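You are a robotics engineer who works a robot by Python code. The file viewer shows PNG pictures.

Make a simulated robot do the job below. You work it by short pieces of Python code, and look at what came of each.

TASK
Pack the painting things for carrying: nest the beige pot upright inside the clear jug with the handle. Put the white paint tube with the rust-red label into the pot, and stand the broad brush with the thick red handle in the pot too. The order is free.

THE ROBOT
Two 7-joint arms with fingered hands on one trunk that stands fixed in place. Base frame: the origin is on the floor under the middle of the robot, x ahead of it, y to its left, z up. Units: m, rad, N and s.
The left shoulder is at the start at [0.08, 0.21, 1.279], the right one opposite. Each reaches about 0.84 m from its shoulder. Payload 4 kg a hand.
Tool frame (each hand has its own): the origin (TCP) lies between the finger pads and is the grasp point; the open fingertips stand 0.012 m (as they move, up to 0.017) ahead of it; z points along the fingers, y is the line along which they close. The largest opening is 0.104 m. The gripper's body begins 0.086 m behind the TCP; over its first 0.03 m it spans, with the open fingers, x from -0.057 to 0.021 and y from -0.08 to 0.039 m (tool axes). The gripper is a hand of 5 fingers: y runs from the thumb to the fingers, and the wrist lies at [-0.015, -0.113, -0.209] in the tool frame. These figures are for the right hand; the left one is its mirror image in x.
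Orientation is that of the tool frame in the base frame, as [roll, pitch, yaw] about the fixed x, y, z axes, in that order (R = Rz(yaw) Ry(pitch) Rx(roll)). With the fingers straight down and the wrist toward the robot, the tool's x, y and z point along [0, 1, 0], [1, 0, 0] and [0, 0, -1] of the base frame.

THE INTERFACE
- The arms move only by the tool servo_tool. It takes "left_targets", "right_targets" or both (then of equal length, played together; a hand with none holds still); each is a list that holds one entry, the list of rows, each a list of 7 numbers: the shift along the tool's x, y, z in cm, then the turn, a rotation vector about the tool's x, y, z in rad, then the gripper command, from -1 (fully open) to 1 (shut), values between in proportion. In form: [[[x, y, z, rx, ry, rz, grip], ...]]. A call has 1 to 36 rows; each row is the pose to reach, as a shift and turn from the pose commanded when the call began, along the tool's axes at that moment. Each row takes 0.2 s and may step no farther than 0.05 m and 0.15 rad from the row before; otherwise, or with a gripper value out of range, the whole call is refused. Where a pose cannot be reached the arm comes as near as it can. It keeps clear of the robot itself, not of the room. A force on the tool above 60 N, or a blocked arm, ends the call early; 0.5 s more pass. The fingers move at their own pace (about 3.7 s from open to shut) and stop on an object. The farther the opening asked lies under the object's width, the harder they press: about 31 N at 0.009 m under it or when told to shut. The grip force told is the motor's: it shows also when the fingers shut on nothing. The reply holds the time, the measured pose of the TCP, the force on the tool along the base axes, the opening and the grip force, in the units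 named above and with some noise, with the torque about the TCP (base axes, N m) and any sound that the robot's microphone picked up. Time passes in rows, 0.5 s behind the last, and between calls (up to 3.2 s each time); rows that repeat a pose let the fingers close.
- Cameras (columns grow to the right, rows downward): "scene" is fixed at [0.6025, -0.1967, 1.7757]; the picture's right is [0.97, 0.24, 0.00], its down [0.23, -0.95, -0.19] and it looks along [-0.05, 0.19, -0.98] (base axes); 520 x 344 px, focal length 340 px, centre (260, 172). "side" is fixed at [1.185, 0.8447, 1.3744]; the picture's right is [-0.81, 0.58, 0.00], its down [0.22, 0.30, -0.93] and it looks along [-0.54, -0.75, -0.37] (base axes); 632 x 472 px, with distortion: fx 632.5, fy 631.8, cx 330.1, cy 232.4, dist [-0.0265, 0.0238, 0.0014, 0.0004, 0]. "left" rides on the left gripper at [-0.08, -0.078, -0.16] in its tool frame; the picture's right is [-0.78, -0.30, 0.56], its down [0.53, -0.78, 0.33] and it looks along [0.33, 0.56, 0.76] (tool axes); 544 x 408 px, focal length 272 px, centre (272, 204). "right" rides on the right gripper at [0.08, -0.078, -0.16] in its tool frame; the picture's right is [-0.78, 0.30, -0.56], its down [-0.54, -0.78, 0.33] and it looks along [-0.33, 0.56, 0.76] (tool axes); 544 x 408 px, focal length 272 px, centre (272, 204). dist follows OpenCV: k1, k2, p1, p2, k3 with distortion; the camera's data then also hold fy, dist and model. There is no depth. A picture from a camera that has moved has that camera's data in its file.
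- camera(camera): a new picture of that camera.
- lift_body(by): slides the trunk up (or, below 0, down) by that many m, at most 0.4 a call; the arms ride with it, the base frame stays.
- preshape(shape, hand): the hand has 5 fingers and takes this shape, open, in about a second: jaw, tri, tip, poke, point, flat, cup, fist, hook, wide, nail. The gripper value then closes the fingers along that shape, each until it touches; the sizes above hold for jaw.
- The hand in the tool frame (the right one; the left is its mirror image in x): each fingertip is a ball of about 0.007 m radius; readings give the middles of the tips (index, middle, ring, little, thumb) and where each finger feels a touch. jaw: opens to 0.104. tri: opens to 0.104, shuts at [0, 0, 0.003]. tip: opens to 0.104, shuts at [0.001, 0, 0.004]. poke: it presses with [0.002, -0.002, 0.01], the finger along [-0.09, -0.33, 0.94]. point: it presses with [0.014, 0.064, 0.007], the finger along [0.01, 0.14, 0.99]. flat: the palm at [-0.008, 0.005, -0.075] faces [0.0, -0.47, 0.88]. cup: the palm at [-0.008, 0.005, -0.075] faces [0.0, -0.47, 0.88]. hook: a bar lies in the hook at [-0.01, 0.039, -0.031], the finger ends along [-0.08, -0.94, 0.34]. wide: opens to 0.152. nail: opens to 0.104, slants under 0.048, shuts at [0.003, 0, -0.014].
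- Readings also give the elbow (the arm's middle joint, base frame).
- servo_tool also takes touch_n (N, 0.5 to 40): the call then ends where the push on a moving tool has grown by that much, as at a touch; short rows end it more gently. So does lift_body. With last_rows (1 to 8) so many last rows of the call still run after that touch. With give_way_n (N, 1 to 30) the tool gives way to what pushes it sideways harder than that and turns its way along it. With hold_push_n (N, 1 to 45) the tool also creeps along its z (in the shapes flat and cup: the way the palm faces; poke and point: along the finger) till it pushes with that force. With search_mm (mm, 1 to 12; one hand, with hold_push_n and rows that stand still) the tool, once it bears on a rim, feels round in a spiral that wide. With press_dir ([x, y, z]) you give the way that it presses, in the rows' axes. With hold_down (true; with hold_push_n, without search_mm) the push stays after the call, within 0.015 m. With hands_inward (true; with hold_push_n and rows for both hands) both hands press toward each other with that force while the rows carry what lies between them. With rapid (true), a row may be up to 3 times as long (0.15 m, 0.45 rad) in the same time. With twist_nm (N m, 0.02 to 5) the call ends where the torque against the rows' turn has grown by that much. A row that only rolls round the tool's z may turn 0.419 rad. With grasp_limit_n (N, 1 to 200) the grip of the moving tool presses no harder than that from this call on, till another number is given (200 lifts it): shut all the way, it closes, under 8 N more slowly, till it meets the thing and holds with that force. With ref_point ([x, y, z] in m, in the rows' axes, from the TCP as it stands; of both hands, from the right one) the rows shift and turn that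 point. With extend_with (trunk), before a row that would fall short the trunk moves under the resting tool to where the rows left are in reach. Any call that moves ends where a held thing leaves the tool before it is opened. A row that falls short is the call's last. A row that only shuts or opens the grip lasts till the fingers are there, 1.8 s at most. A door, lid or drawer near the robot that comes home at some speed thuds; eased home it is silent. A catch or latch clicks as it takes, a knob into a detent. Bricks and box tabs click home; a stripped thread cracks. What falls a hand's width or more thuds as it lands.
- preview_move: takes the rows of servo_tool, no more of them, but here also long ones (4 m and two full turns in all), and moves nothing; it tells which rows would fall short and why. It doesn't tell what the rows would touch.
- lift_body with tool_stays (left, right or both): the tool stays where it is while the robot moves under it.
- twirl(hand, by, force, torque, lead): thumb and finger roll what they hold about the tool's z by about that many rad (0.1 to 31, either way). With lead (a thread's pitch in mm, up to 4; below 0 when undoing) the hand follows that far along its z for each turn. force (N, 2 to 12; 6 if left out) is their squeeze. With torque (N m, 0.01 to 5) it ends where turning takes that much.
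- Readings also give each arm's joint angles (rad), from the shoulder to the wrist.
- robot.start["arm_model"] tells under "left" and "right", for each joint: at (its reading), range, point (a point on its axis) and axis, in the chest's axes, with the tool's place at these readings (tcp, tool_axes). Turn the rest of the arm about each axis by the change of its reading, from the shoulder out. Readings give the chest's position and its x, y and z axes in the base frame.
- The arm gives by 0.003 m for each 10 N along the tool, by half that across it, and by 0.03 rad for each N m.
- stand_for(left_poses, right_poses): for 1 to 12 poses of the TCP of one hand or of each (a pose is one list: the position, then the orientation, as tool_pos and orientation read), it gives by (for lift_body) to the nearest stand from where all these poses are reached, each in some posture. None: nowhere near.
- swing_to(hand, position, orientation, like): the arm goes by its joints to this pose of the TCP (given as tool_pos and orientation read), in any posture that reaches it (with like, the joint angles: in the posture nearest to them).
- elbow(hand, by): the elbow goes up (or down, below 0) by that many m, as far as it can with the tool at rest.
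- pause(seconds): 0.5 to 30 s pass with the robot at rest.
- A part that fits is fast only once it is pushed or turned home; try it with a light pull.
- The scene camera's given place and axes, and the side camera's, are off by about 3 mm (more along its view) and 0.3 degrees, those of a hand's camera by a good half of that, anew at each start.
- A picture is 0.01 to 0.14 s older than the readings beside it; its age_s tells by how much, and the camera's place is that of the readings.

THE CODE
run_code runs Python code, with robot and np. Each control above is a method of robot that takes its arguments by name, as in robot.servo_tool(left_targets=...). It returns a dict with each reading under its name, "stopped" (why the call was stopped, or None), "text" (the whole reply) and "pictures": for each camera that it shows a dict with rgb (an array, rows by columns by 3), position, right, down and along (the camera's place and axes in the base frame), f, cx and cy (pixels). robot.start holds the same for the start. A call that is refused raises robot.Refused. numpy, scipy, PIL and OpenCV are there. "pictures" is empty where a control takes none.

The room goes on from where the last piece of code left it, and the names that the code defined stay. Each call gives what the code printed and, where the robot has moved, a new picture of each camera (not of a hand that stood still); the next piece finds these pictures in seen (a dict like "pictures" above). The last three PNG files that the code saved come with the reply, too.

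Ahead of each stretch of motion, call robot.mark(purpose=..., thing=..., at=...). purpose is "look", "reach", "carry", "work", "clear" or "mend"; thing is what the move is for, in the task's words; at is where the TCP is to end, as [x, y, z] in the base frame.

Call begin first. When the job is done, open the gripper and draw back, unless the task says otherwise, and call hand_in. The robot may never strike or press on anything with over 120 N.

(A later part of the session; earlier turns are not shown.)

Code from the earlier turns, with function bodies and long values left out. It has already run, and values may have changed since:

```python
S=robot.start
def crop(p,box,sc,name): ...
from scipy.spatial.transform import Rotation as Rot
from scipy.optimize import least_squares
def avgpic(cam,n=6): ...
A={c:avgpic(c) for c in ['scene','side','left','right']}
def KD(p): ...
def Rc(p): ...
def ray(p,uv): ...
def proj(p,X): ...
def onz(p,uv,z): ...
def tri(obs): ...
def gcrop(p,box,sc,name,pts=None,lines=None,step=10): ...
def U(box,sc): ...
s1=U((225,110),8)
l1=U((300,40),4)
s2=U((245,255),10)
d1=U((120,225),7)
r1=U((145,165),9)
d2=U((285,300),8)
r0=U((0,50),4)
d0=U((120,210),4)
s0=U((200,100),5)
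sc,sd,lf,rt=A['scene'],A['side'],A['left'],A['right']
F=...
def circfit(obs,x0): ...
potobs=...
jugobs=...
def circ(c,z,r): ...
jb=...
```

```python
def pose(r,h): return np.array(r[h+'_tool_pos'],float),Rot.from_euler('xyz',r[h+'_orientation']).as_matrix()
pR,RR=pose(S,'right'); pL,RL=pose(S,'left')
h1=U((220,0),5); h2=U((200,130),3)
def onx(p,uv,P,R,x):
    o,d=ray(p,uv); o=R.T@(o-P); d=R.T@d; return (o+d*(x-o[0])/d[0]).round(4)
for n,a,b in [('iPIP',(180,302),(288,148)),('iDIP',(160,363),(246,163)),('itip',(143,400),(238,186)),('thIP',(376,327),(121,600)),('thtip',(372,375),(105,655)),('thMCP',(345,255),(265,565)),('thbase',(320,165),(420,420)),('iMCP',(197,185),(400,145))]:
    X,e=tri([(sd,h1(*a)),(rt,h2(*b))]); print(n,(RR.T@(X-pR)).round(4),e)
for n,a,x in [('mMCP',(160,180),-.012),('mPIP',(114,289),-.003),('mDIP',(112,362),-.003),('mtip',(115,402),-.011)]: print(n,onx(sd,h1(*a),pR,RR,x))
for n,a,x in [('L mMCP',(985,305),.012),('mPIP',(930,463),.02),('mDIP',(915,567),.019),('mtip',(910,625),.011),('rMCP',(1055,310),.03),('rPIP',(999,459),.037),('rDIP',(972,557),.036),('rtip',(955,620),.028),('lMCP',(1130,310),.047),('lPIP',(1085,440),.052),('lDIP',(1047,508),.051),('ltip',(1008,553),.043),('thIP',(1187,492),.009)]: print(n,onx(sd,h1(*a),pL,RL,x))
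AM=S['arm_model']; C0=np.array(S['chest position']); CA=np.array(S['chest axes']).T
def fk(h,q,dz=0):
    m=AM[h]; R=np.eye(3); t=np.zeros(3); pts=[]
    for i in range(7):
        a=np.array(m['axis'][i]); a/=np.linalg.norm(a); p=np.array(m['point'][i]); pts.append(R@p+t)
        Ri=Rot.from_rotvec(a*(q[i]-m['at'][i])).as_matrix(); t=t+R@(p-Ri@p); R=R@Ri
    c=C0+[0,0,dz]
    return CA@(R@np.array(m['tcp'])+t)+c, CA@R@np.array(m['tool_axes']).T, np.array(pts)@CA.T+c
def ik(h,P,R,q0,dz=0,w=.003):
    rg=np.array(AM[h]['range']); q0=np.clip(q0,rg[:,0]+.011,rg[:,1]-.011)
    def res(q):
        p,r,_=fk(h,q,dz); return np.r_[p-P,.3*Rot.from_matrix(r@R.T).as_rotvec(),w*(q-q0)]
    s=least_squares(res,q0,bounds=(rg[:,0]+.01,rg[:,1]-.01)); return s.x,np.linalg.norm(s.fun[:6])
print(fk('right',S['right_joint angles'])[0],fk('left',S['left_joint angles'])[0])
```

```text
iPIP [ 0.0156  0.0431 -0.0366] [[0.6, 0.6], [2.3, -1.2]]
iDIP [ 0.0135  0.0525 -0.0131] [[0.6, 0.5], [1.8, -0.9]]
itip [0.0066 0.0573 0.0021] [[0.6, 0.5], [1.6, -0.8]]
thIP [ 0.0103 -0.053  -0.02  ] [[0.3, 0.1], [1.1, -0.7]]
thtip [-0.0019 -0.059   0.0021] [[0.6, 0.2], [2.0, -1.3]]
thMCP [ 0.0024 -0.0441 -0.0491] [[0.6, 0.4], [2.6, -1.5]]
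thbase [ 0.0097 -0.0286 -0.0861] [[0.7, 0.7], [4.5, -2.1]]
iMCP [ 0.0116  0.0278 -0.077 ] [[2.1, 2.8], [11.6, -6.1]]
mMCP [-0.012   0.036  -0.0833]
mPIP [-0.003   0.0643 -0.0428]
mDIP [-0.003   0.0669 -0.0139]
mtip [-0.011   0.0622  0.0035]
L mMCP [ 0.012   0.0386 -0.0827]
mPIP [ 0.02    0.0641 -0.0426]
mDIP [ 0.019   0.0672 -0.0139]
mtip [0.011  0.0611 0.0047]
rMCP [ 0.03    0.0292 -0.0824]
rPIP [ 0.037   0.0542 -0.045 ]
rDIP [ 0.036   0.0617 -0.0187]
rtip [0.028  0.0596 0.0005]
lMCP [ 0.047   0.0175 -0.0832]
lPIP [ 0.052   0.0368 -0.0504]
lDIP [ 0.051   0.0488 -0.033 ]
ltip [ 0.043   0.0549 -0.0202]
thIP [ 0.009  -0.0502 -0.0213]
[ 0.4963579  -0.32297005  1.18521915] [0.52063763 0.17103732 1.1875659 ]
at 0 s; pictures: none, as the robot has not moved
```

```python
R0=np.array([[0,1,0],[1,0,0],[0,0,-1.]]).T
def ori(psi,tau=0,pit=0):
    return Rot.from_euler('z',psi,degrees=True).as_matrix()@R0@Rot.from_euler('x',pit,degrees=True).as_matrix()@Rot.from_euler('y',-tau,degrees=True).as_matrix()
def eul(R): return Rot.from_matrix(R).as_euler('xyz').tolist()
KP={'potup':([.668,-.2995,.89],ori(10,8)),'pot':([.668,-.2995,.828],ori(10,8)),'high':([.668,-.2995,1.0],ori(10,8)),'jugup':([.7525,-.103,1.0],ori(20,8)),'jug':([.7525,-.103,.83],ori(20,8)),
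'jugup2':([.7525,-.103,.93],ori(20,8)),'mid':([.66,.05,.9],ori(80,30)),'tube':([.63,.108,.754],ori(135,50)),'mid2':([.66,0.03,.98],ori(70,10)),'tubeup':([.75,-.085,1.02],ori(-10,-30)),'tubein':([.755,-.08,.86],ori(-10,-28)),
'brush':([.565,0,.755],ori(45.5,0)),'mid3':([.68,-.05,1.0],ori(45.5,45)),'brushup':([.79,-.14,1.06],ori(45.5,78)),'brushin':([.775,-.125,.91],ori(45.5,75))}
for dz in(-.12,-.17,-.22):
    q=np.array(S['right_joint angles']); print(dz)
    for k,(P,R) in KP.items():
        q,e=ik('right',np.array(P),R,q,dz); print('  ',k,q.round(2),round(e,4),fk('right',q,dz)[2][3].round(2))
print(robot.stand_for(right_poses=[list(P)+eul(R) for k,(P,R) in KP.items() if not k.startswith('mid')])['text'])
```

```text
-0.12
   potup [ 0.56  1.   -0.73  1.12  0.55 -1.26 -0.1 ] 0.0001 [ 0.28 -0.35  0.98]
   pot [ 0.56  0.91 -0.75  1.05  0.52 -1.11 -0.12] 0.0 [ 0.26 -0.34  0.96]
   high [ 0.54  1.22 -0.66  1.13  0.63 -1.47 -0.08] 0.0 [ 0.31 -0.36  1.04]
   jugup [ 0.03  1.46 -0.69  0.53  0.62 -1.21 -0.08] 0.0001 [ 0.38 -0.23  1.11]
   jug [-0.    1.21 -0.73  0.41  0.59 -0.87 -0.09] 0.0 [ 0.36 -0.22  1.04]
   jugup2 [ 0.03  1.33 -0.71  0.54  0.6  -1.09 -0.06] 0.0 [ 0.37 -0.23  1.07]
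   mid [ 0.06  1.07 -0.88  1.03  0.88 -1.   -0.9 ] 0.0001 [ 0.34 -0.24  1.01]
   tube [-0.23  1.08 -0.34  0.09  1.46 -1.15 -2.91] 0.0008 [ 0.33 -0.16  1.  ]
   mid2 [-0.12  1.26 -0.39  0.78  0.76 -1.42 -0.82] 0.0002 [ 0.36 -0.18  1.05]
   tubeup [ 0.    1.25 -0.14  0.78  0.38 -1.25  0.48] 0.0001 [ 0.36 -0.21  1.05]
   tubein [-0.02  1.04 -0.16  0.62  0.38 -0.91  0.38] 0.0 [ 0.33 -0.21  0.99]
   brush [ 0.01  0.59 -0.48  1.19  0.5  -1.12 -0.4 ] 0.0001 [ 0.23 -0.22  0.9 ]
   mid3 [-0.03  1.03 -0.64  1.28  0.05 -1.32 -0.41] 0.0 [ 0.33 -0.21  0.99]
   brushup [ 0.1   1.12 -0.81  1.01 -0.29 -0.85 -0.45] 0.0 [ 0.34 -0.25  1.02]
   brushin [ 0.06  0.91 -0.87  0.87 -0.61 -0.7  -0.08] 0.0001 [ 0.31 -0.24  0.96]
-0.17
   potup [ 0.55  1.09 -0.7   1.14  0.58 -1.36 -0.09] 0.0001 [ 0.29 -0.36  0.96]
   pot [ 0.56  0.98 -0.73  1.11  0.54 -1.23 -0.1 ] 0.0 [ 0.28 -0.35  0.93]
   high [ 0.51  1.33 -0.63  1.08  0.67 -1.54 -0.08] 0.0 [ 0.32 -0.36  1.02]
   jugup [ 0.    1.57 -0.67  0.46  0.64 -1.27 -0.1 ] 0.0001 [ 0.38 -0.22  1.09]
   jug [ 0.02  1.26 -0.72  0.5   0.58 -0.99 -0.07] 0.0 [ 0.36 -0.23  1.  ]
   jugup2 [ 0.03  1.42 -0.7   0.54  0.61 -1.18 -0.07] 0.0 [ 0.37 -0.23  1.05]
   mid [ 0.05  1.16 -0.84  1.06  0.89 -1.11 -0.87] 0.0001 [ 0.35 -0.24  0.98]
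   tube [-0.14  1.01 -0.46  0.42  1.45 -1.19 -2.66] 0.0002 [ 0.32 -0.18  0.93]
   mid2 [-0.08  1.4  -0.52  0.74  0.9  -1.45 -0.76] 0.0001 [ 0.37 -0.2   1.04]
   tubeup [ 0.06  1.38 -0.32  0.74  0.53 -1.29  0.55] 0.0001 [ 0.37 -0.23  1.03]
   tubein [ 0.05  1.11 -0.36  0.7   0.49 -1.    0.49] 0.0 [ 0.34 -0.23  0.96]
   brush [ 0.15  0.7  -0.72  1.29  0.61 -1.2  -0.25] 0.0001 [ 0.26 -0.25  0.87]
   mid3 [ 0.07  1.23 -0.83  1.27  0.26 -1.39 -0.31] 0.0 [ 0.36 -0.24  1.  ]
   brushup [ 0.17  1.31 -1.02  1.02 -0.07 -0.93 -0.39] 0.0 [ 0.36 -0.27  1.02]
   brushin [ 0.16  1.05 -1.11  0.97 -0.35 -0.82 -0.1 ] 0.0 [ 0.33 -0.27  0.95]
-0.22
   potup [ 0.54  1.2  -0.67  1.13  0.62 -1.45 -0.08] 0.0001 [ 0.31 -0.36  0.93]
   pot [ 0.56  1.07 -0.7   1.14  0.58 -1.34 -0.09] 0.0 [ 0.29 -0.35  0.9 ]
   high [ 0.49  1.46 -0.6   1.01  0.69 -1.61 -0.09] 0.0 [ 0.34 -0.36  1.01]
   jugup [-0.04  1.71 -0.66  0.32  0.66 -1.3  -0.15] 0.0002 [ 0.38 -0.21  1.08]
   jug [ 0.03  1.33 -0.71  0.54  0.59 -1.1  -0.06] 0.0 [ 0.37 -0.23  0.97]
   jugup2 [ 0.01  1.52 -0.67  0.49  0.63 -1.25 -0.09] 0.0 [ 0.38 -0.22  1.03]
   mid [ 0.03  1.25 -0.79  1.05  0.91 -1.2  -0.85] 0.0 [ 0.36 -0.23  0.95]
   tube [-0.1   1.02 -0.5   0.59  1.42 -1.24 -2.49] 0.0002 [ 0.33 -0.19  0.89]
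   mid2 [-0.08  1.53 -0.57  0.66  0.98 -1.48 -0.74] 0.0001 [ 0.38 -0.2   1.03]
   tubeup [ 0.09  1.52 -0.42  0.65  0.65 -1.31  0.59] 0.0001 [ 0.38 -0.24  1.02]
   tubein [ 0.1   1.2  -0.48  0.73  0.59 -1.08  0.56] 0.0 [ 0.35 -0.24  0.93]
   brush [ 0.23  0.84 -0.85  1.35  0.72 -1.27 -0.13] 0.0001 [ 0.29 -0.27  0.85]
   mid3 [ 0.11  1.42 -0.94  1.23  0.44 -1.42 -0.25] 0.0 [ 0.37 -0.26  1.  ]
   brushup [ 0.2   1.48 -1.14  1.    0.12 -0.97 -0.38] 0.0 [ 0.37 -0.28  1.02]
   brushin [ 0.2   1.21 -1.25  1.04 -0.15 -0.91 -0.11] 0.0 [ 0.35 -0.28  0.95]
by: None
at 0 s; pictures: scene, side
```

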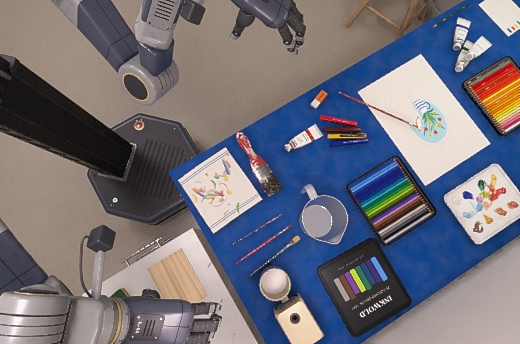

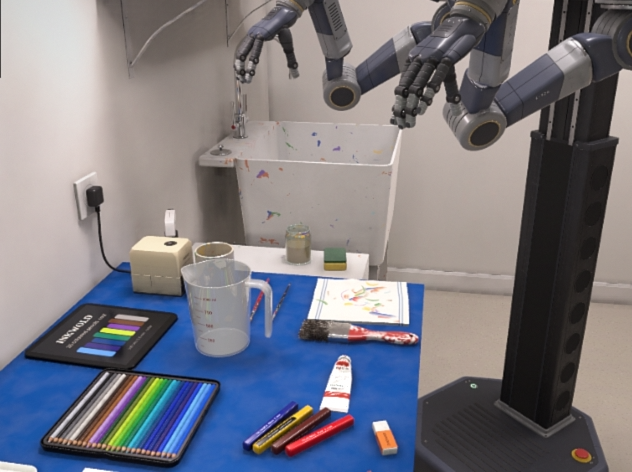

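```python
for k,(P,R) in KP.items(): print(k,robot.stand_for(right_poses=[list(P)+eul(R)])['text'])
for psi in (0,10,20):
  for tau in (0,8):
    print('jug',psi,tau,robot.stand_for(right_poses=[[.7525,-.103,z]+eul(ori(psi,tau)) for z in(.83,1.0)])['text'])
for tau in (40,50,55):
  for pit in (0,-10,10):
    print('tube',tau,pit,robot.stand_for(right_poses=[[.63,.108,.754]+eul(ori(135,tau,pit))])['text'])
print('L tube',robot.stand_for(left_poses=[[.63,.108,.754]+eul(ori(-45,-50))])['text'])
for psi in (0,10,20,30):
  for tau in (25,35,45):
    print('L in',psi,tau,robot.stand_for(left_poses=[[.752,-.115,z]+eul(ori(psi,tau)) for z in(.87,1.01)])['text'])
```

```text
potup by: -0.2
pot by: -0.2
high by: 0.0
jugup by: -0.1
jug by: -0.2
jugup2 by: -0.1
mid by: -0.2
tube by: -0.4
mid2 by: -0.1
tubeup by: -0.1
tubein by: -0.2
brush by: -0.1
mid3 by: 0.0
brushup by: -0.1
brushin by: -0.3
jug 0 0 by: None
jug 0 8 by: None
jug 10 0 by: None
jug 10 8 by: None
jug 20 0 by: None
jug 20 8 by: None
tube 40 0 by: -0.3
tube 40 -10 by: None
tube 40 10 by: -0.3
tube 50 0 by: -0.4
tube 50 -10 by: -0.4
tube 50 10 by: -0.3
tube 55 0 by: -0.4
tube 55 -10 by: -0.4
tube 55 10 by: -0.3
L tube by: -0.1
L in 0 25 by: None
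L in 0 35 by: None
L in 0 45 by: None
L in 10 25 by: None
L in 10 35 by: None
L in 10 45 by: None
L in 20 25 by: None
L in 20 35 by: None
L in 20 45 by: -0.2
L in 30 25 by: None
L in 30 35 by: None
L in 30 45 by: -0.2
at 0 s; pictures: scene, side
```

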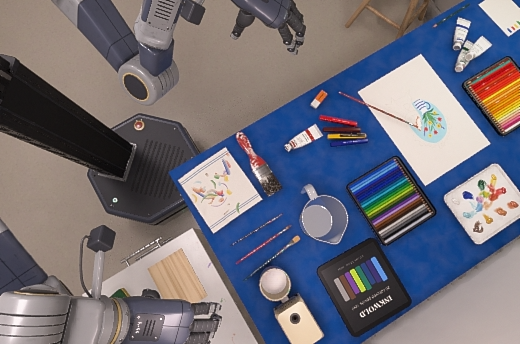

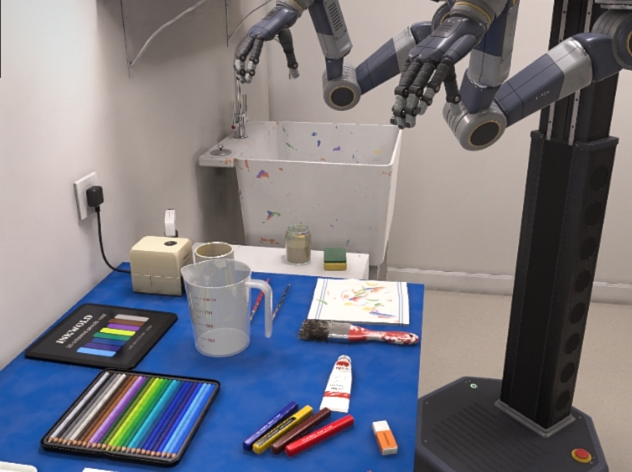

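```python
from scipy.interpolate import PchipInterpolator
from scipy.spatial.transform import Slerp, RotationSpline
CMD={'right':pose(S,'right'),'left':pose(S,'left')}; GR={'right':-1.,'left':-1.}
def gw(w): return float(np.clip(1-2*w/.104,-1,1))
def torow(base,P,R,g):
    return [*(100*base[1].T@(np.array(P)-base[0])).tolist(),*Rot.from_matrix(base[1].T@R).as_rotvec().tolist(),float(g)]
def prev(h,poses,dz=0):
    rows=[torow(CMD[h],np.array(P)-[0,0,dz],R,GR[h]) for P,R in poses]
    return robot.preview_move(**{h+'_targets':[rows]})['text']
for dz in(-.15,-.2,-.25):
    print(dz,prev('right',[KP[k] for k in['potup','pot','high','jugup','jug','jugup2']],dz))
for dz in(-.2,-.25,-.3):
    print(dz,prev('right',[KP[k] for k in['jugup2','mid','tube','mid2','tubeup','tubein']],dz))
    print(dz,prev('right',[KP[k] for k in['jugup2','brush','mid3','brushup','brushin']],dz))
```

```text
-0.15 every row is in reach
right fingertips at the last pose, as now bent (base frame): [[0.804, -0.077, 1.077], [0.811, -0.092, 1.078], [0.817, -0.108, 1.085], [0.819, -0.12, 1.105], [0.696, -0.122, 1.078]]
-0.2 every row is in reach
right fingertips at the last pose, as now bent (base frame): [[0.804, -0.077, 1.127], [0.811, -0.092, 1.128], [0.816, -0.108, 1.135], [0.819, -0.12, 1.155], [0.696, -0.122, 1.128]]
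-0.25 every row is in reach
right fingertips at the last pose, as now bent (base frame): [[0.804, -0.077, 1.177], [0.811, -0.092, 1.178], [0.816, -0.108, 1.185], [0.819, -0.12, 1.205], [0.696, -0.122, 1.178]]
-0.2 every row is in reach
right fingertips at the last pose, as now bent (base frame): [[0.812, -0.082, 1.061], [0.811, -0.097, 1.052], [0.808, -0.113, 1.047], [0.802, -0.135, 1.057], [0.696, -0.068, 1.059]]
-0.2 every row is in reach
right fingertips at the last pose, as now bent (base frame): [[0.816, -0.083, 1.104], [0.82, -0.086, 1.12], [0.821, -0.087, 1.138], [0.809, -0.078, 1.157], [0.734, -0.167, 1.11]]
-0.25 every row is in reach
right fingertips at the last pose, as now bent (base frame): [[0.812, -0.082, 1.111], [0.811, -0.097, 1.102], [0.808, -0.113, 1.097], [0.802, -0.135, 1.107], [0.696, -0.068, 1.109]]
-0.25 every row is in reach
right fingertips at the last pose, as now bent (base frame): [[0.816, -0.083, 1.154], [0.82, -0.086, 1.17], [0.821, -0.087, 1.188], [0.809, -0.078, 1.207], [0.734, -0.167, 1.16]]
-0.3 every row is in reach
right fingertips at the last pose, as now bent (base frame): [[0.812, -0.082, 1.161], [0.811, -0.097, 1.152], [0.808, -0.113, 1.147], [0.802, -0.135, 1.157], [0.696, -0.068, 1.159]]
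-0.3 every row is in reach
right fingertips at the last pose, as now bent (base frame): [[0.816, -0.083, 1.204], [0.82, -0.086, 1.22], [0.82, -0.087, 1.238], [0.809, -0.078, 1.257], [0.734, -0.167, 1.21]]
at 0 s; pictures: scene, side
```

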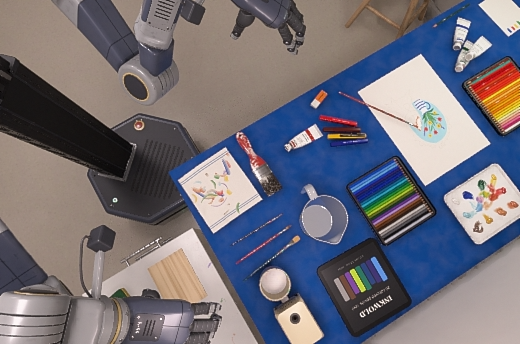

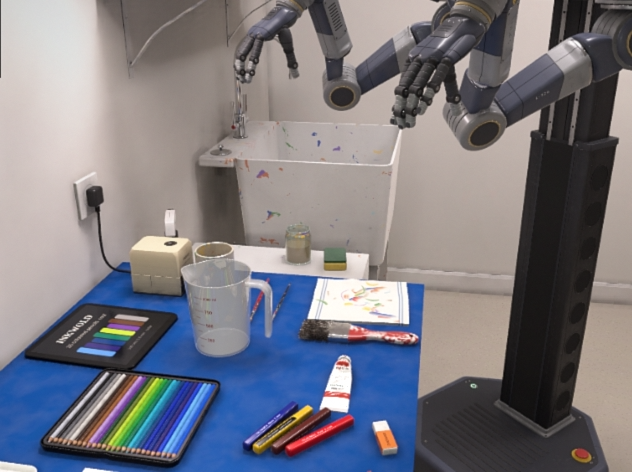

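```python
def show(r,h='right'):
    print('t',r['time_s'],'stop',r['stopped'])
    for k in('tool_pos','orientation','wrist_force','ft_torque','width','gripper_force','fingertips','joint angles'): print(' ',k,np.array(r[h+'_'+k]).tolist())
    for l in r['text'].split('\n'):
        if not l.startswith(('left_','time_s','chest axes','trunk','right_tool','right_ori','right_wrist_force:','right_ft','right_width','right_gripper','right_fingertips','right_joint','right_shape')): print(' ',l)
robot.mark(purpose='reach',thing='beige pot',at=[.4995,-.3257,.9845])
r=robot.lift_body(by=-.2); show(r)
r=robot.preshape(shape='tip',hand='right'); show(r)
CMD={'right':pose(r,'right'),'left':pose(r,'left')}
```

```text
t 3.0 stop None
  tool_pos [0.4988, -0.3263, 0.9841]
  orientation [-3.14, 0.0, 1.571]
  wrist_force [0.4, 0.1, -0.2]
  ft_torque [0.02, -0.02, 0.01]
  width 0.104
  gripper_force 0.1
  fingertips [[0.0061, 0.0579, 0.0032], [-0.0113, 0.0597, 0.0052], [-0.0276, 0.0591, 0.0005], [-0.0428, 0.0569, -0.0192], [-0.0004, -0.0591, 0.0024]]
  joint angles [0.808, 1.114, -0.499, 1.77, 0.77, -1.979, 0.195]
  right_elbow: [0.2525, -0.4067, 0.9335]
  chest position: [0.0018, -0.0018, 1.0785]
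t 3.9 stop None
  tool_pos [0.4999, -0.3251, 0.9831]
  orientation [-3.14, 0.0, 1.571]
  wrist_force [0.6, 0.5, -0.1]
  ft_torque [0.0, 0.0, 0.03]
  width 0.1032
  gripper_force 0.1
  fingertips [[0.0005, 0.058, 0.0034], [-0.0091, -0.0041, -0.0412], [-0.0245, -0.0075, -0.0495], [-0.0373, -0.0087, -0.0567], [-0.0004, -0.0591, 0.0024]]
  joint angles [0.806, 1.115, -0.499, 1.768, 0.768, -1.979, 0.197]
  right_elbow: [0.2528, -0.4053, 0.9319]
  chest position: [0.0021, -0.0019, 1.0785]
at 4 s; pictures: scene, right, left, side
```

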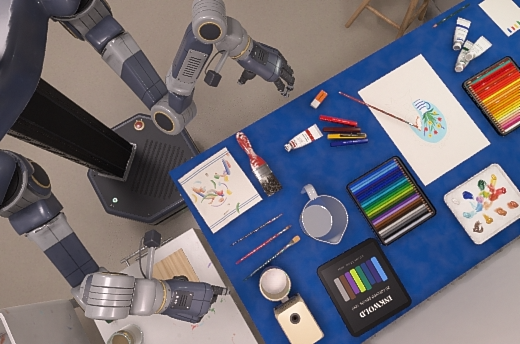

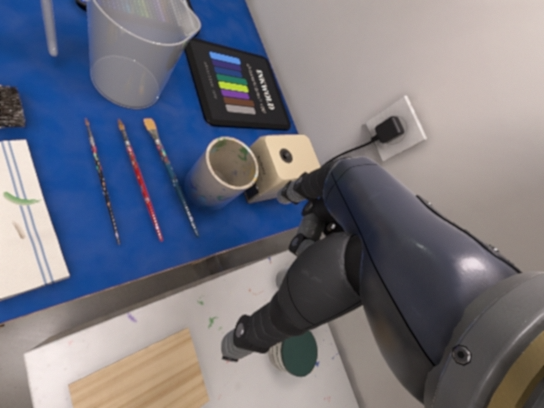

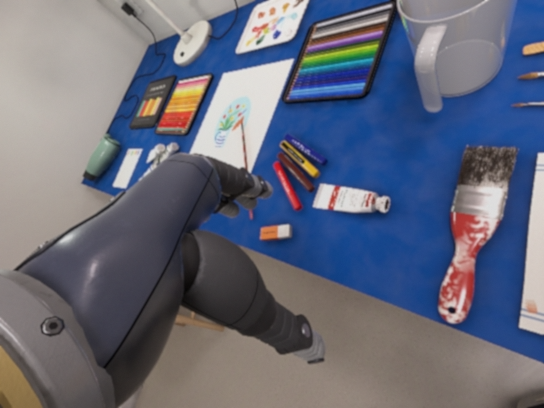

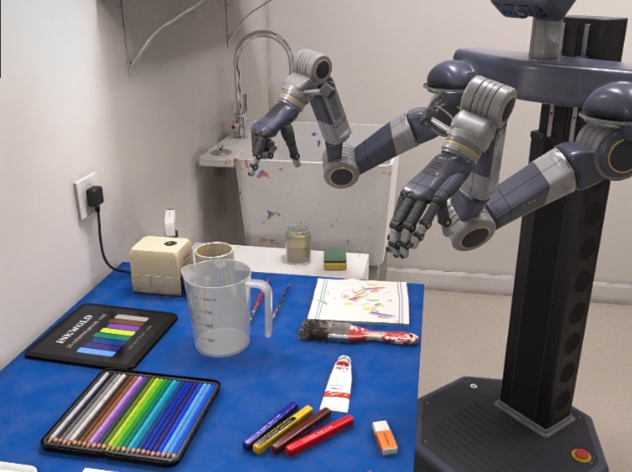

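```python
B={c:avgpic(c) for c in ['scene','side','left','right']}
gcrop(B['side'],(230,80,320,185),9,'a.png')
gcrop(B['right'],(70,0,330,220),5,'b.png',lines=[circ([.6683,-.2995],.8403,.0397),circ([.6683,-.2995],.741,.0415),circ([.7532,-.1034],.7422,.0504),circ([.7519,-.1031],.8861,.0584)],step=20)
gcrop(B['left'],(295,125,544,335),5,'c.png',step=20)
```

```text
at 4 s; pictures: a.png, b.png, c.png
```

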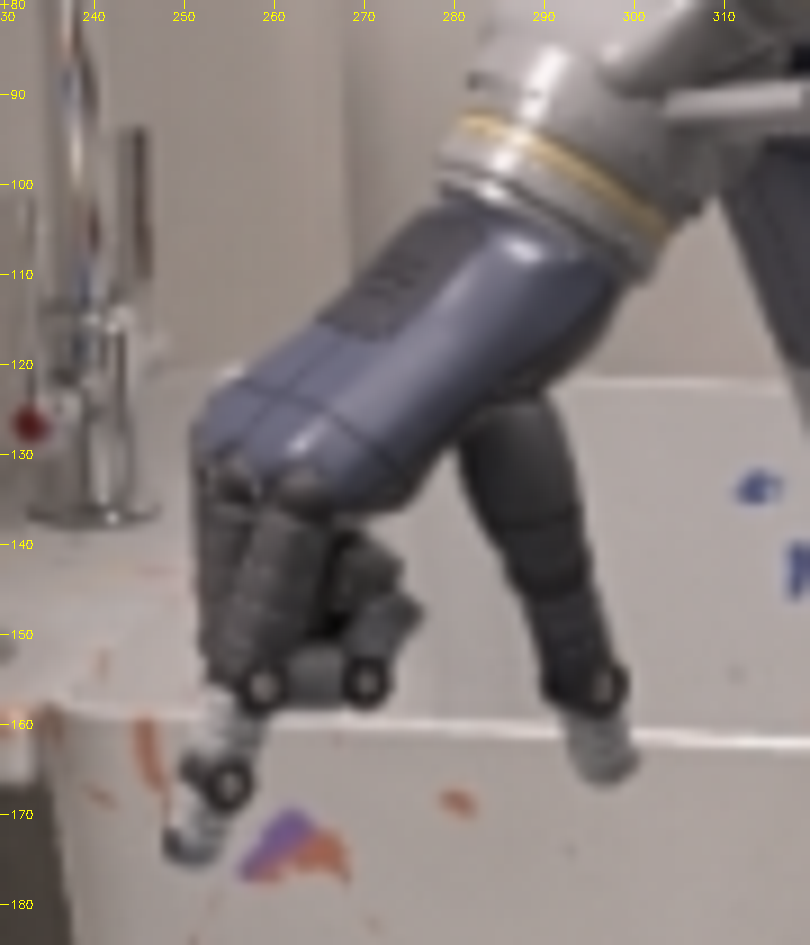

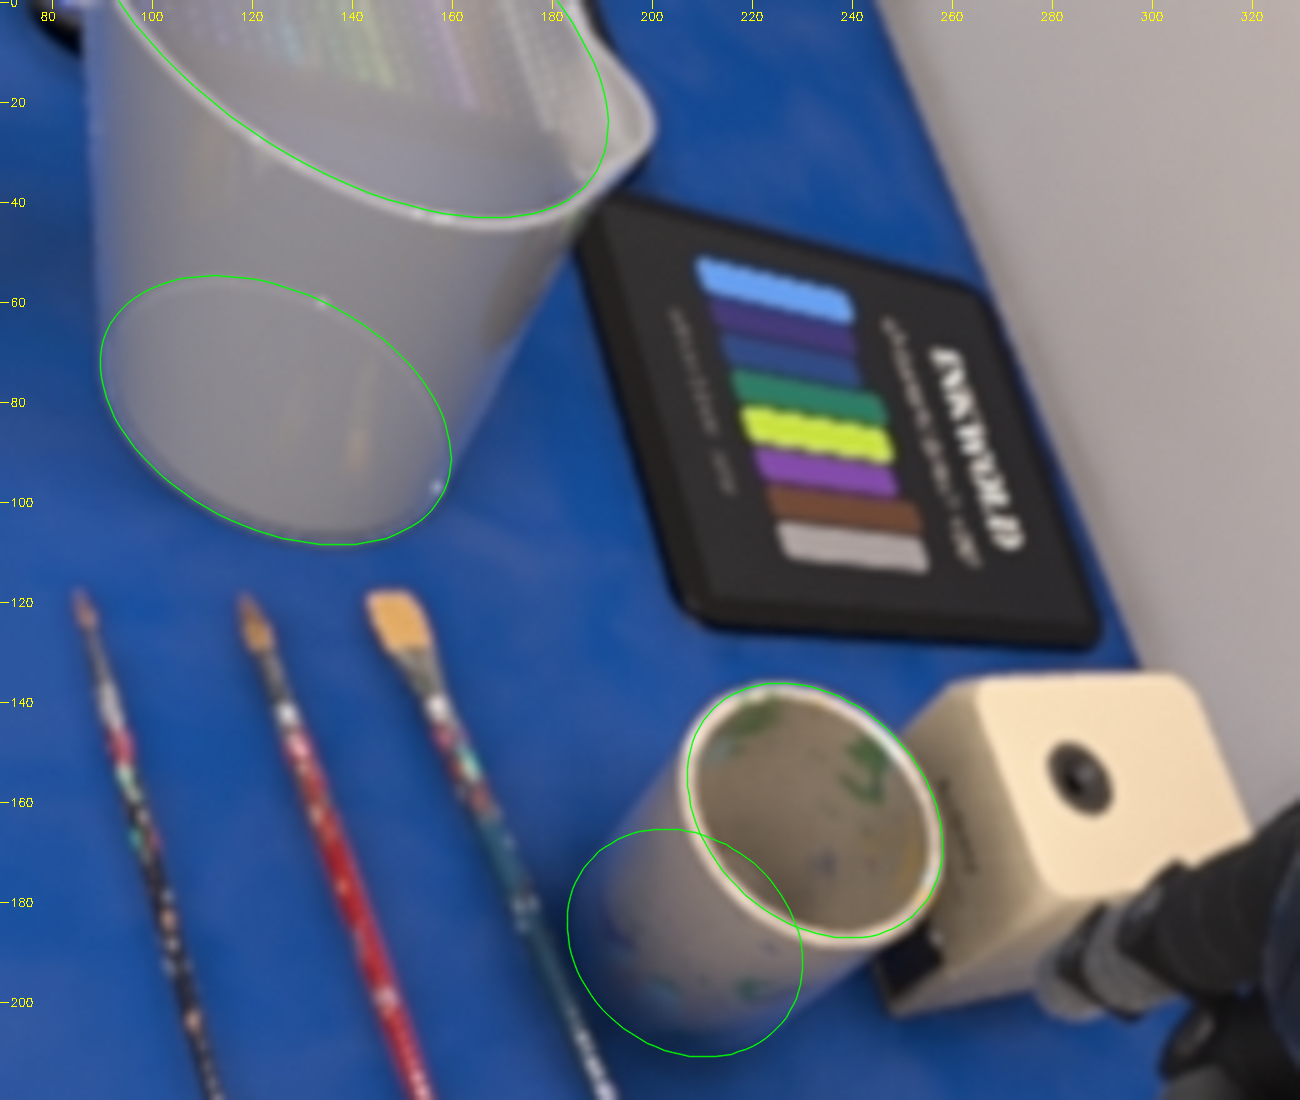

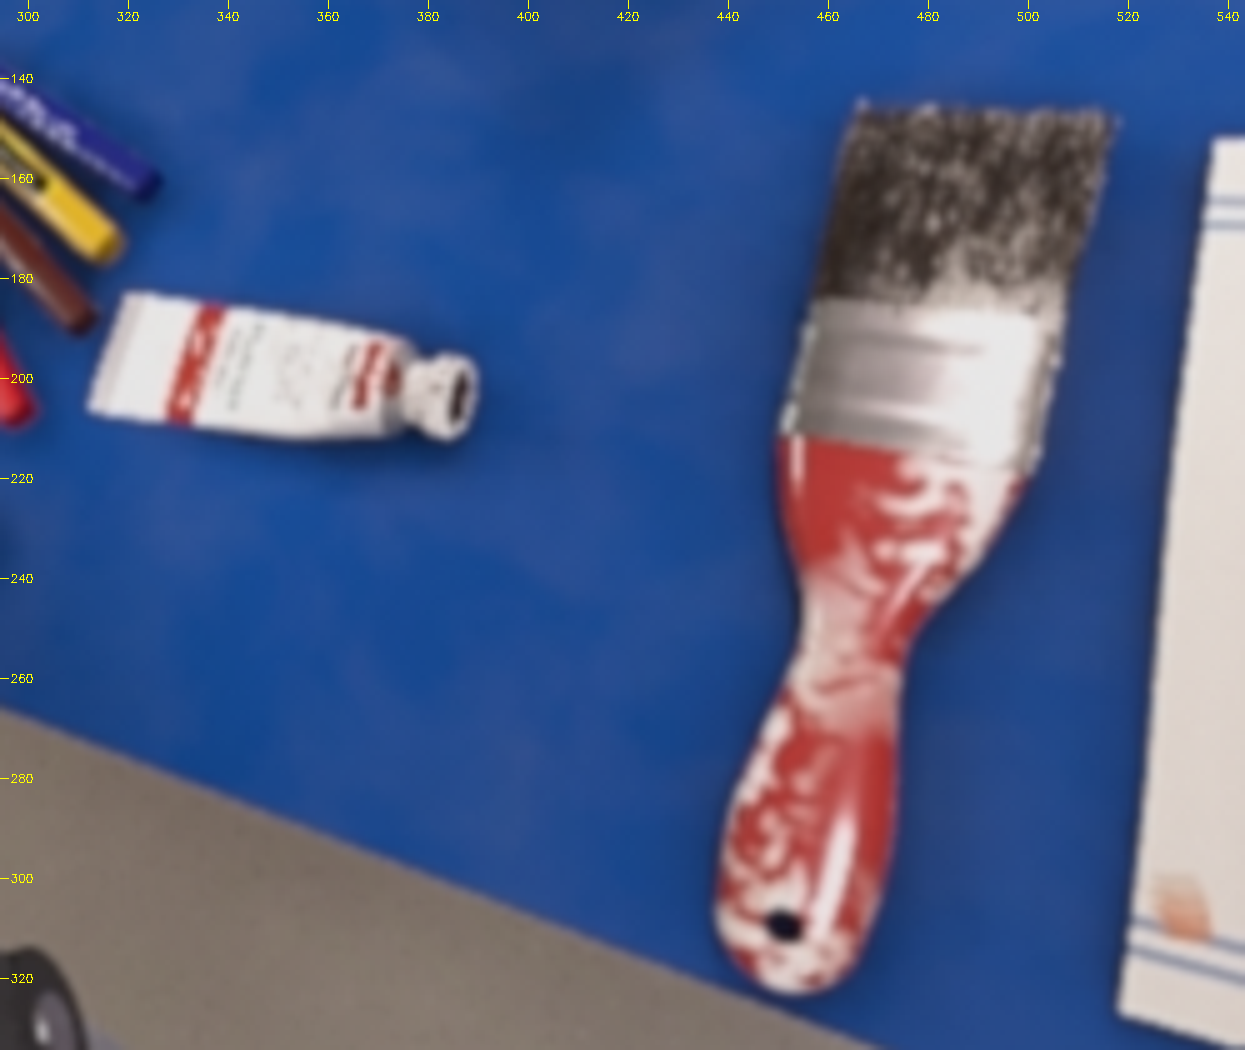

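```python
from scipy.interpolate import CubicSpline
def plan(h,wps,v=.035,w=.11,nmin=2,ease=True):
    Ps=np.array([CMD[h][0]]+[np.array(a[0],float) for a in wps]); Rs=[CMD[h][1]]+[a[1] for a in wps]
    d=[max(np.linalg.norm(Ps[i+1]-Ps[i])/v,Rot.from_matrix(Rs[i].T@Rs[i+1]).magnitude()/w,1e-3) for i in range(len(wps))]
    s=np.r_[0,np.cumsum(d)]
    Q=Rot.from_matrix(np.array(Rs)).as_quat()
    for i in range(1,len(Q)):
        if Q[i]@Q[i-1]<0: Q[i]*=-1
    fp=PchipInterpolator(s,Ps); fq=PchipInterpolator(s,Q)
    n=max(nmin,int(np.ceil(s[-1]+(2 if ease else 0))))
    while True:
        k=np.arange(n); sp=np.minimum(1,np.minimum((k+1)/3,(n-k)/3)) if ease else np.ones(n)
        u=np.cumsum(sp)/sp.sum()*s[-1]; u[-1]=s[-1]
        out=[(fp(a),Rot.from_quat(fq(a)).as_matrix()) for a in u]
        al=[CMD[h]]+out
        if all(np.linalg.norm(al[i+1][0]-al[i][0])<.049 and Rot.from_matrix(al[i][1].T@al[i+1][1]).magnitude()<.147 for i in range(n)): return out
        n+=1
def go(h,wps,g=None,v=.035,w=.11,nmin=2,ease=True,hold=0,gfrom=0,**kw):
    path=plan(h,wps,v,w,nmin,ease); path+= [path[-1]]*hold
    g=GR[h] if g is None else g
    rows=[torow(CMD[h],P,R,g if i>=gfrom else GR[h]) for i,(P,R) in enumerate(path)]
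    t=robot.preview_move(**{h+'_targets':[rows]})['text']
    if not t.startswith('every row'): raise RuntimeError(t)
    r=robot.servo_tool(**{h+'_targets':[rows]},**kw); GR[h]=g
    CMD[h]=path[-1] if r['stopped'] is None and 'hold_push_n' not in kw and 'give_way_n' not in kw else pose(r,h)
    show(r,h); print('  rows',len(rows),'err mm',(1000*(pose(r,h)[0]-path[-1][0])).round(1))
    return r
POT=np.array([.6675,-.2995]); JUG=np.array([.752,-.1032])
Rp=ori(15,7); off=Rp@np.array([.001,0,-.001]); Pp=np.r_[POT-off[:2],.872]
robot.mark(purpose='reach',thing='beige pot',at=Pp.tolist())
r=go('right',[([.63,-.305,.925],ori(12,6)),(Pp,Rp)],g=gw(.033),nmin=13)
```

```text
t 7.6 stop None
  tool_pos [0.6677, -0.2996, 0.873]
  orientation [3.141, 0.122, 1.836]
  wrist_force [0.6, 0.3, -0.4]
  ft_torque [-0.04, 0.02, 0.01]
  width 0.0335
  gripper_force 0.0
  fingertips [[-0.0003, 0.0237, 0.0038], [-0.0089, -0.0038, -0.0464], [-0.0252, -0.0073, -0.0544], [-0.0368, -0.0084, -0.0622], [0.0005, -0.0246, 0.003]]
  joint angles [0.607, 1.15, -0.757, 1.138, 0.737, -1.358, -0.154]
  right_elbow: [0.2928, -0.3754, 0.9442]
  right joints allow a turn about the tool's z of: [2.094, -1.047]
  chest position: [0.0031, -0.0009, 1.0783]
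  rows 13 err mm [-0.1  1.   1. ]
at 8 s; pictures: scene, right, side
```

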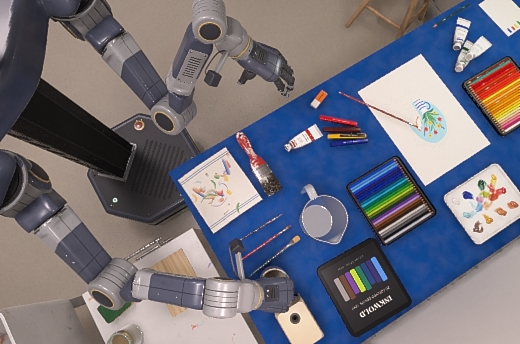

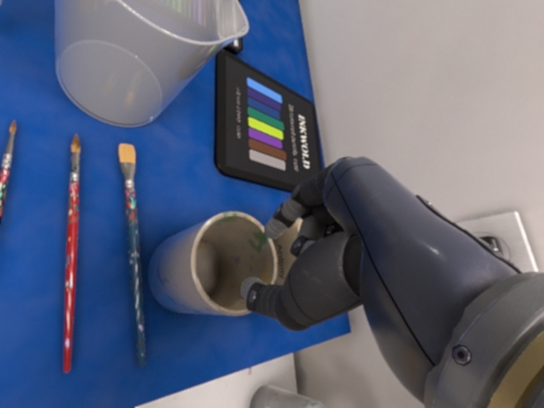

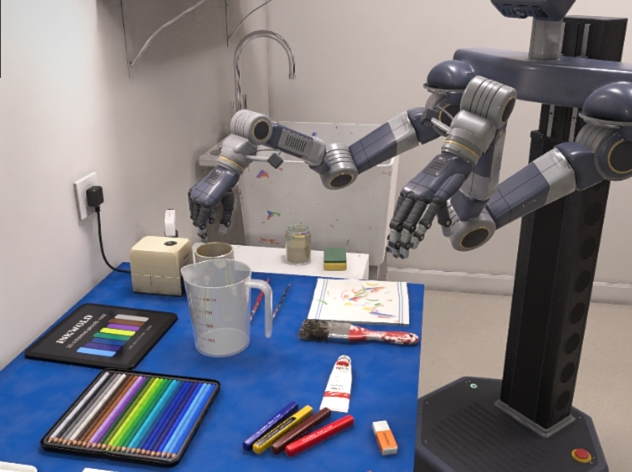

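```python
C={c:avgpic(c) for c in ['side','right']}
P,R=pose(r,'right'); tips=np.array(r['right_fingertips'])@R.T+P
gcrop(C['side'],(175,160,265,270),9,'a.png',pts=tips)
gcrop(C['right'],(140,150,380,340),5,'b.png',pts=tips,lines=[circ(POT,.8403,.037),circ(POT,.8403,.0415)],step=20)
gcrop(C['right'],(40,0,270,140),5,'c.png',lines=[circ([.7532,-.1034],.7422,.0504),circ([.7519,-.1031],.8861,.0584)],step=20)
```

```text
at 8 s; pictures: a.png, b.png, c.png
```

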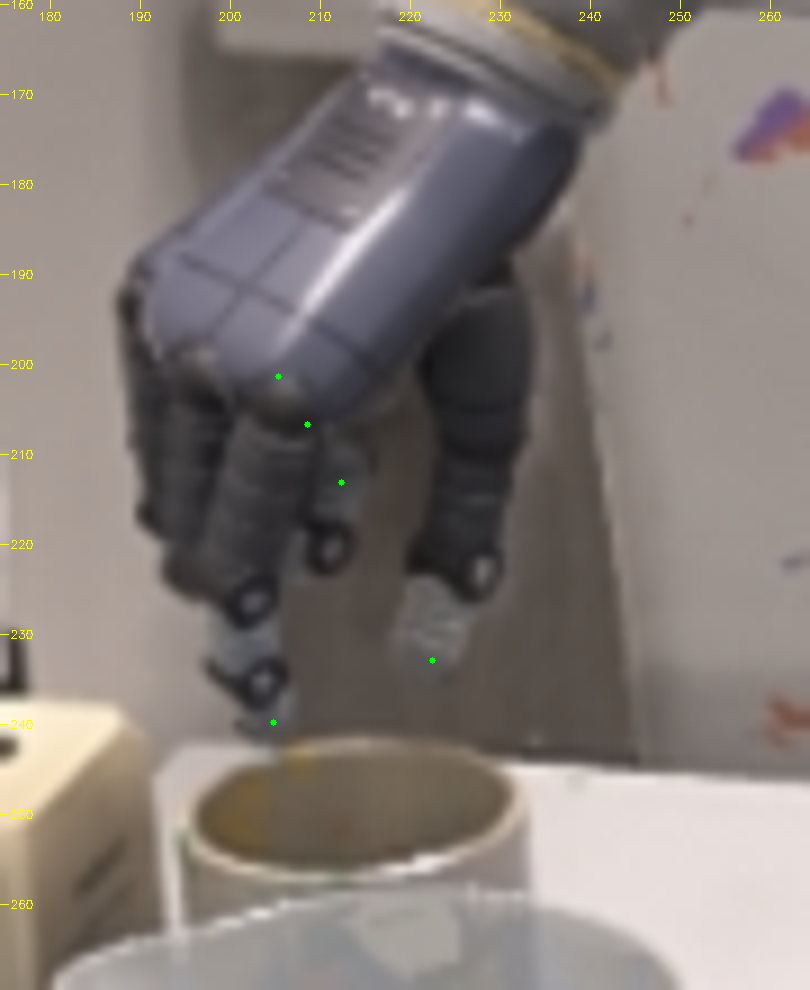

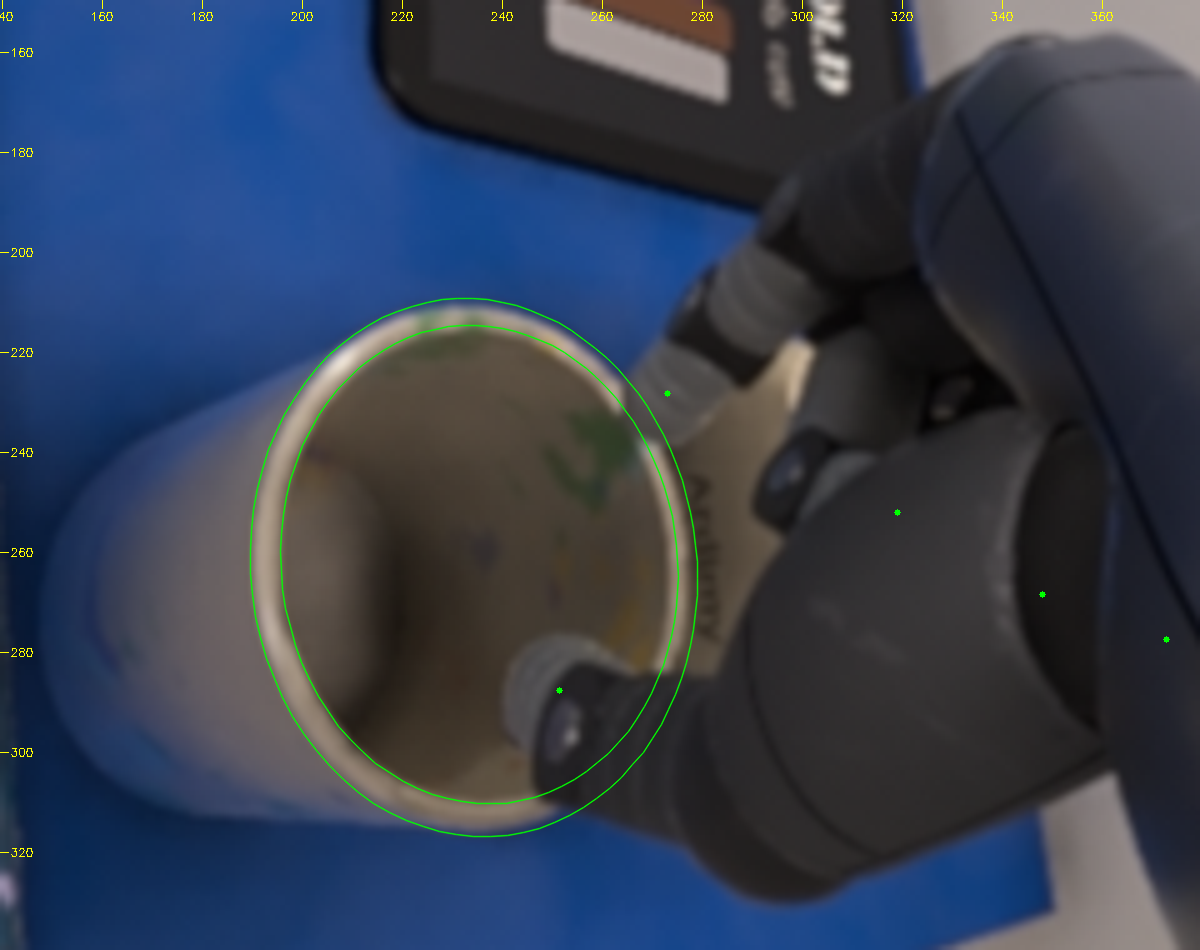

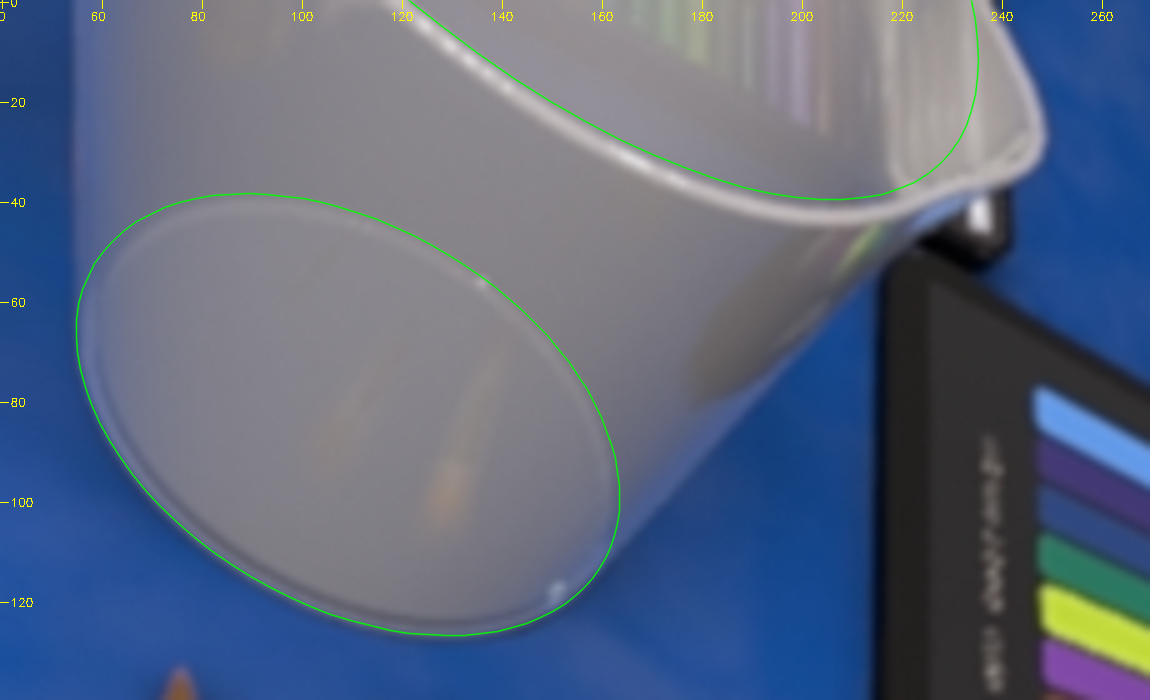

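```python
a1=U((175,160),9); b1=U((140,150),5)
for n,a,b in [('iPIPpin',(253,600),(785,192)),('iDIPpin',(262,683),(695,290)),('iDIPc',(245,675),(718,335)),('iPIPc',(240,593),(812,250)),('itip',(270,724),(665,400)),('thIPpin',(482,573),(563,730)),('thIPc',(452,568),(600,735)),('thtip',(428,655),(560,690)),('thMCP',(472,440),(750,775)),('mDIPpin',(331,548),(788,470))]:
    X,e=tri([(C['side'],a1(*a)),(C['right'],b1(*b))]); print(n,(R.T@(X-P)).round(4),e)
for n,a,x in [('mPIP',(195,565),-.012),('rPIP',(168,505),-.03),('mMCP',(195,365),-.012)]: print(n,onx(C['side'],a1(*a),P,R,x))
o2=[(C['right'],b1(*a)) for a in [(266,555),(465,317),(680,580),(490,815),(335,365),(590,372),(325,728)]]
b2=U((70,0),5); o3=[(B['right'],b2(*a)) for a in [(687,780),(778,690),(935,845),(850,940),(745,885),(880,735)]]
print(circfit(potobs+o2+o3,[.667,-.3,.84,.039])); print(circfit(o2+o3+potobs[7:14],[.667,-.3,.84,.039]))
c1=U((40,0),5); j2=[(C['right'],c1(*a)) for a in [(450,45),(635,157),(730,197)]]+[(B['right'],b2(*a)) for a in [(160,55),(300,165),(430,215)]]
print(circfit(jugobs+j2,[.75,-.1,.886,.058]))
```

```text
iPIPpin [ 0.0105  0.0376 -0.035 ] [[0.5, 0.6], [2.3, -0.2]]
iDIPpin [ 0.0075  0.0324 -0.0115] [[0.4, 0.4], [1.5, -0.1]]
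iDIPc [-0.0004  0.0302 -0.0092] [[0.6, 0.6], [2.4, -0.2]]
iPIPc [ 0.0023  0.0343 -0.0325] [[0.6, 0.6], [2.5, -0.2]]
itip [-0.0012  0.0233  0.0049] [[0.1, 0.1], [0.4, -0.0]]
thIPpin [ 0.0075 -0.0347 -0.0187] [[0.5, 0.3], [2.2, -0.3]]
thIPc [ 0.001  -0.0322 -0.0176] [[0.9, 0.7], [3.9, -0.5]]
thtip [ 0.     -0.0243  0.0022] [[0.3, 0.2], [1.0, -0.1]]
thMCP [ 0.0001 -0.0383 -0.0485] [[0.8, 0.8], [4.9, -0.4]]
mDIPpin [-0.0035  0.0026 -0.0323] [[0.4, 0.5], [2.1, -0.2]]
mPIP [-0.012   0.0369 -0.0364]
rPIP [-0.03    0.0298 -0.0428]
mMCP [-0.012   0.037  -0.0862]
(array([ 0.6678, -0.2995,  0.8391,  0.0388]), array([ 0.9,  0.9,  0.4,  0.7,  0. ,  0.9,  0.3,  0.6,  1. ,  0.2, -0.3,
        0. , -0.8,  0.7,  1.2,  0.6, -0.2, -0.1,  0.7, -0.8, -0. , -0.5,
       -0.4,  0.1,  0.9, -1.4, -0.4,  0.1, -0.3, -0.4,  0.5, -1.6, -0.7]))
(array([ 0.6676, -0.2992,  0.8392,  0.0386]), array([-0.1, -0.4,  0.1,  0.5,  0.8, -1. , -0.3,  0.1, -0.2, -0. ,  0.7,
       -1.5, -0.4,  0.6,  1.1,  0.4, -0.1,  0.2, -0.8,  0.7]))
(array([ 0.7523, -0.1038,  0.8853,  0.0589]), array([-0.1,  0.7,  0.3, -0.5,  0.7, -0.5, -0.5,  0.6,  1.7,  0.3, -2.1,
       -0.1,  1.6, -1.1, -1.4, -1.2, -0.2,  0.5, -1.2, -0.1,  0.4, -0. ,
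        0.6, -0.1,  0. , -0.1]))
at 8 s; pictures: none, as the robot has not moved
```

```python
POT=np.array([.6677,-.2994])
off=Rp@np.array([.0005,0,-.009]); Pg=np.r_[POT-off[:2]-[0,.0005],.8295]
robot.mark(purpose='reach',thing='beige pot',at=Pg.tolist())
r=go('right',[(Pg,Rp)],g=gw(.026),v=.008,touch_n=3,ease=False)
if r['stopped'] is None:
    r=go('right',[(Pg,Rp)],g=gw(.040),nmin=3)
```

```text
t 9.8 stop None
  tool_pos [0.6664, -0.301, 0.8318]
  orientation [3.141, 0.122, 1.836]
  wrist_force [-0.1, 0.8, 0.2]
  ft_torque [0.0, 0.02, -0.05]
  width 0.0231
  gripper_force 0.1
  fingertips [[-0.0003, 0.0196, 0.0032], [-0.0089, -0.0038, -0.0464], [-0.0252, -0.0073, -0.0544], [-0.0369, -0.008, -0.0622], [0.0004, -0.0209, 0.0037]]
  joint angles [0.614, 1.065, -0.777, 1.133, 0.698, -1.279, -0.173]
  right_elbow: [0.2811, -0.3688, 0.919]
  right joints allow a turn about the tool's z of: [2.094, -1.047]
  chest position: [0.0031, -0.0009, 1.0783]
  rows 6 err mm [-1.7  0.4  2.3]
t 11.7 stop None
  tool_pos [0.6676, -0.3001, 0.8348]
  orientation [3.137, 0.121, 1.836]
  wrist_force [1.7, 0.4, 3.0]
  ft_torque [0.03, -0.04, 0.03]
  width 0.0383
  gripper_force 0.0
  fingertips [[-0.0001, 0.0241, 0.004], [-0.0089, -0.0038, -0.0464], [-0.0252, -0.0073, -0.0544], [-0.0369, -0.008, -0.0622], [-0.0003, -0.0261, 0.0021]]
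  joint angles [0.613, 1.068, -0.773, 1.131, 0.7, -1.279, -0.175]
  right_mean force: [1.46, -0.24, 2.52]
  right_touch: [[0.0013, 0.0373, -0.0039], -, -, -, [0.0008, -0.0373, -0.0038]]
  right_elbow: [0.2769, -0.3707, 0.923]
  right joints allow a turn about the tool's z of: [2.094, -1.047]
  chest position: [0.0028, -0.0007, 1.0783]
  rows 3 err mm [-0.5  1.3  5.3]
at 12 s; pictures: scene, right, side
```

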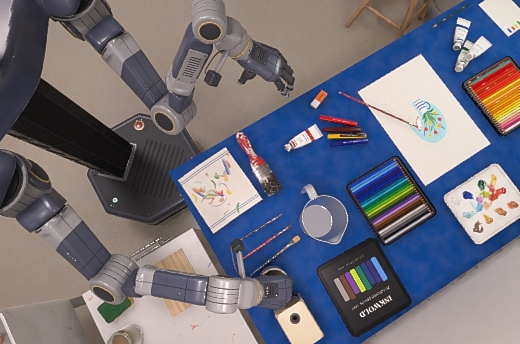

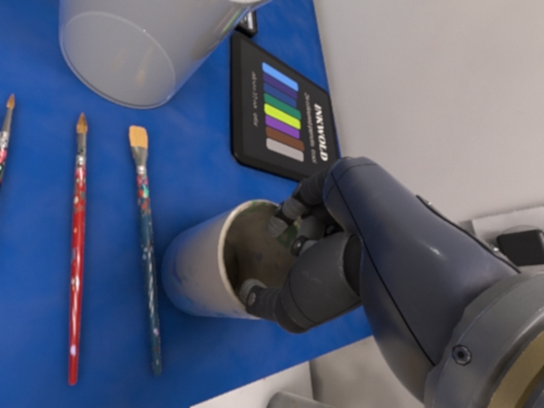

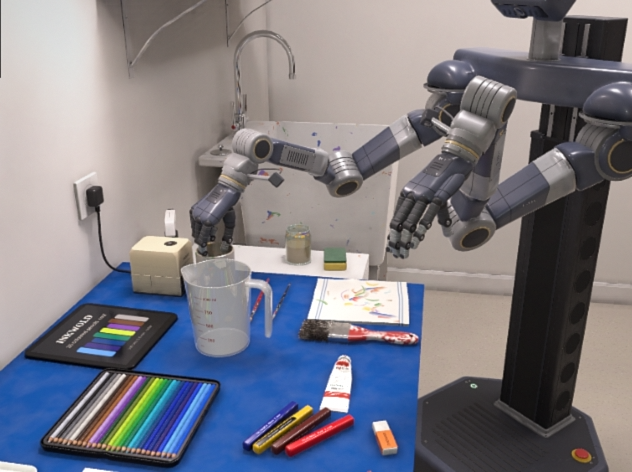

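```python
q=robot.camera(camera='right'); print(q['text'])
D={c:avgpic(c,4) for c in ['side','right']}
gcrop(D['side'],(175,190,265,290),9,'a.png')
gcrop(D['right'],(150,160,370,340),5,'b.png',lines=[circ(POT,.839,.037),circ(POT,.839,.0402)],step=20)
```

```text
taken
at 12 s; pictures: a.png, b.png
```

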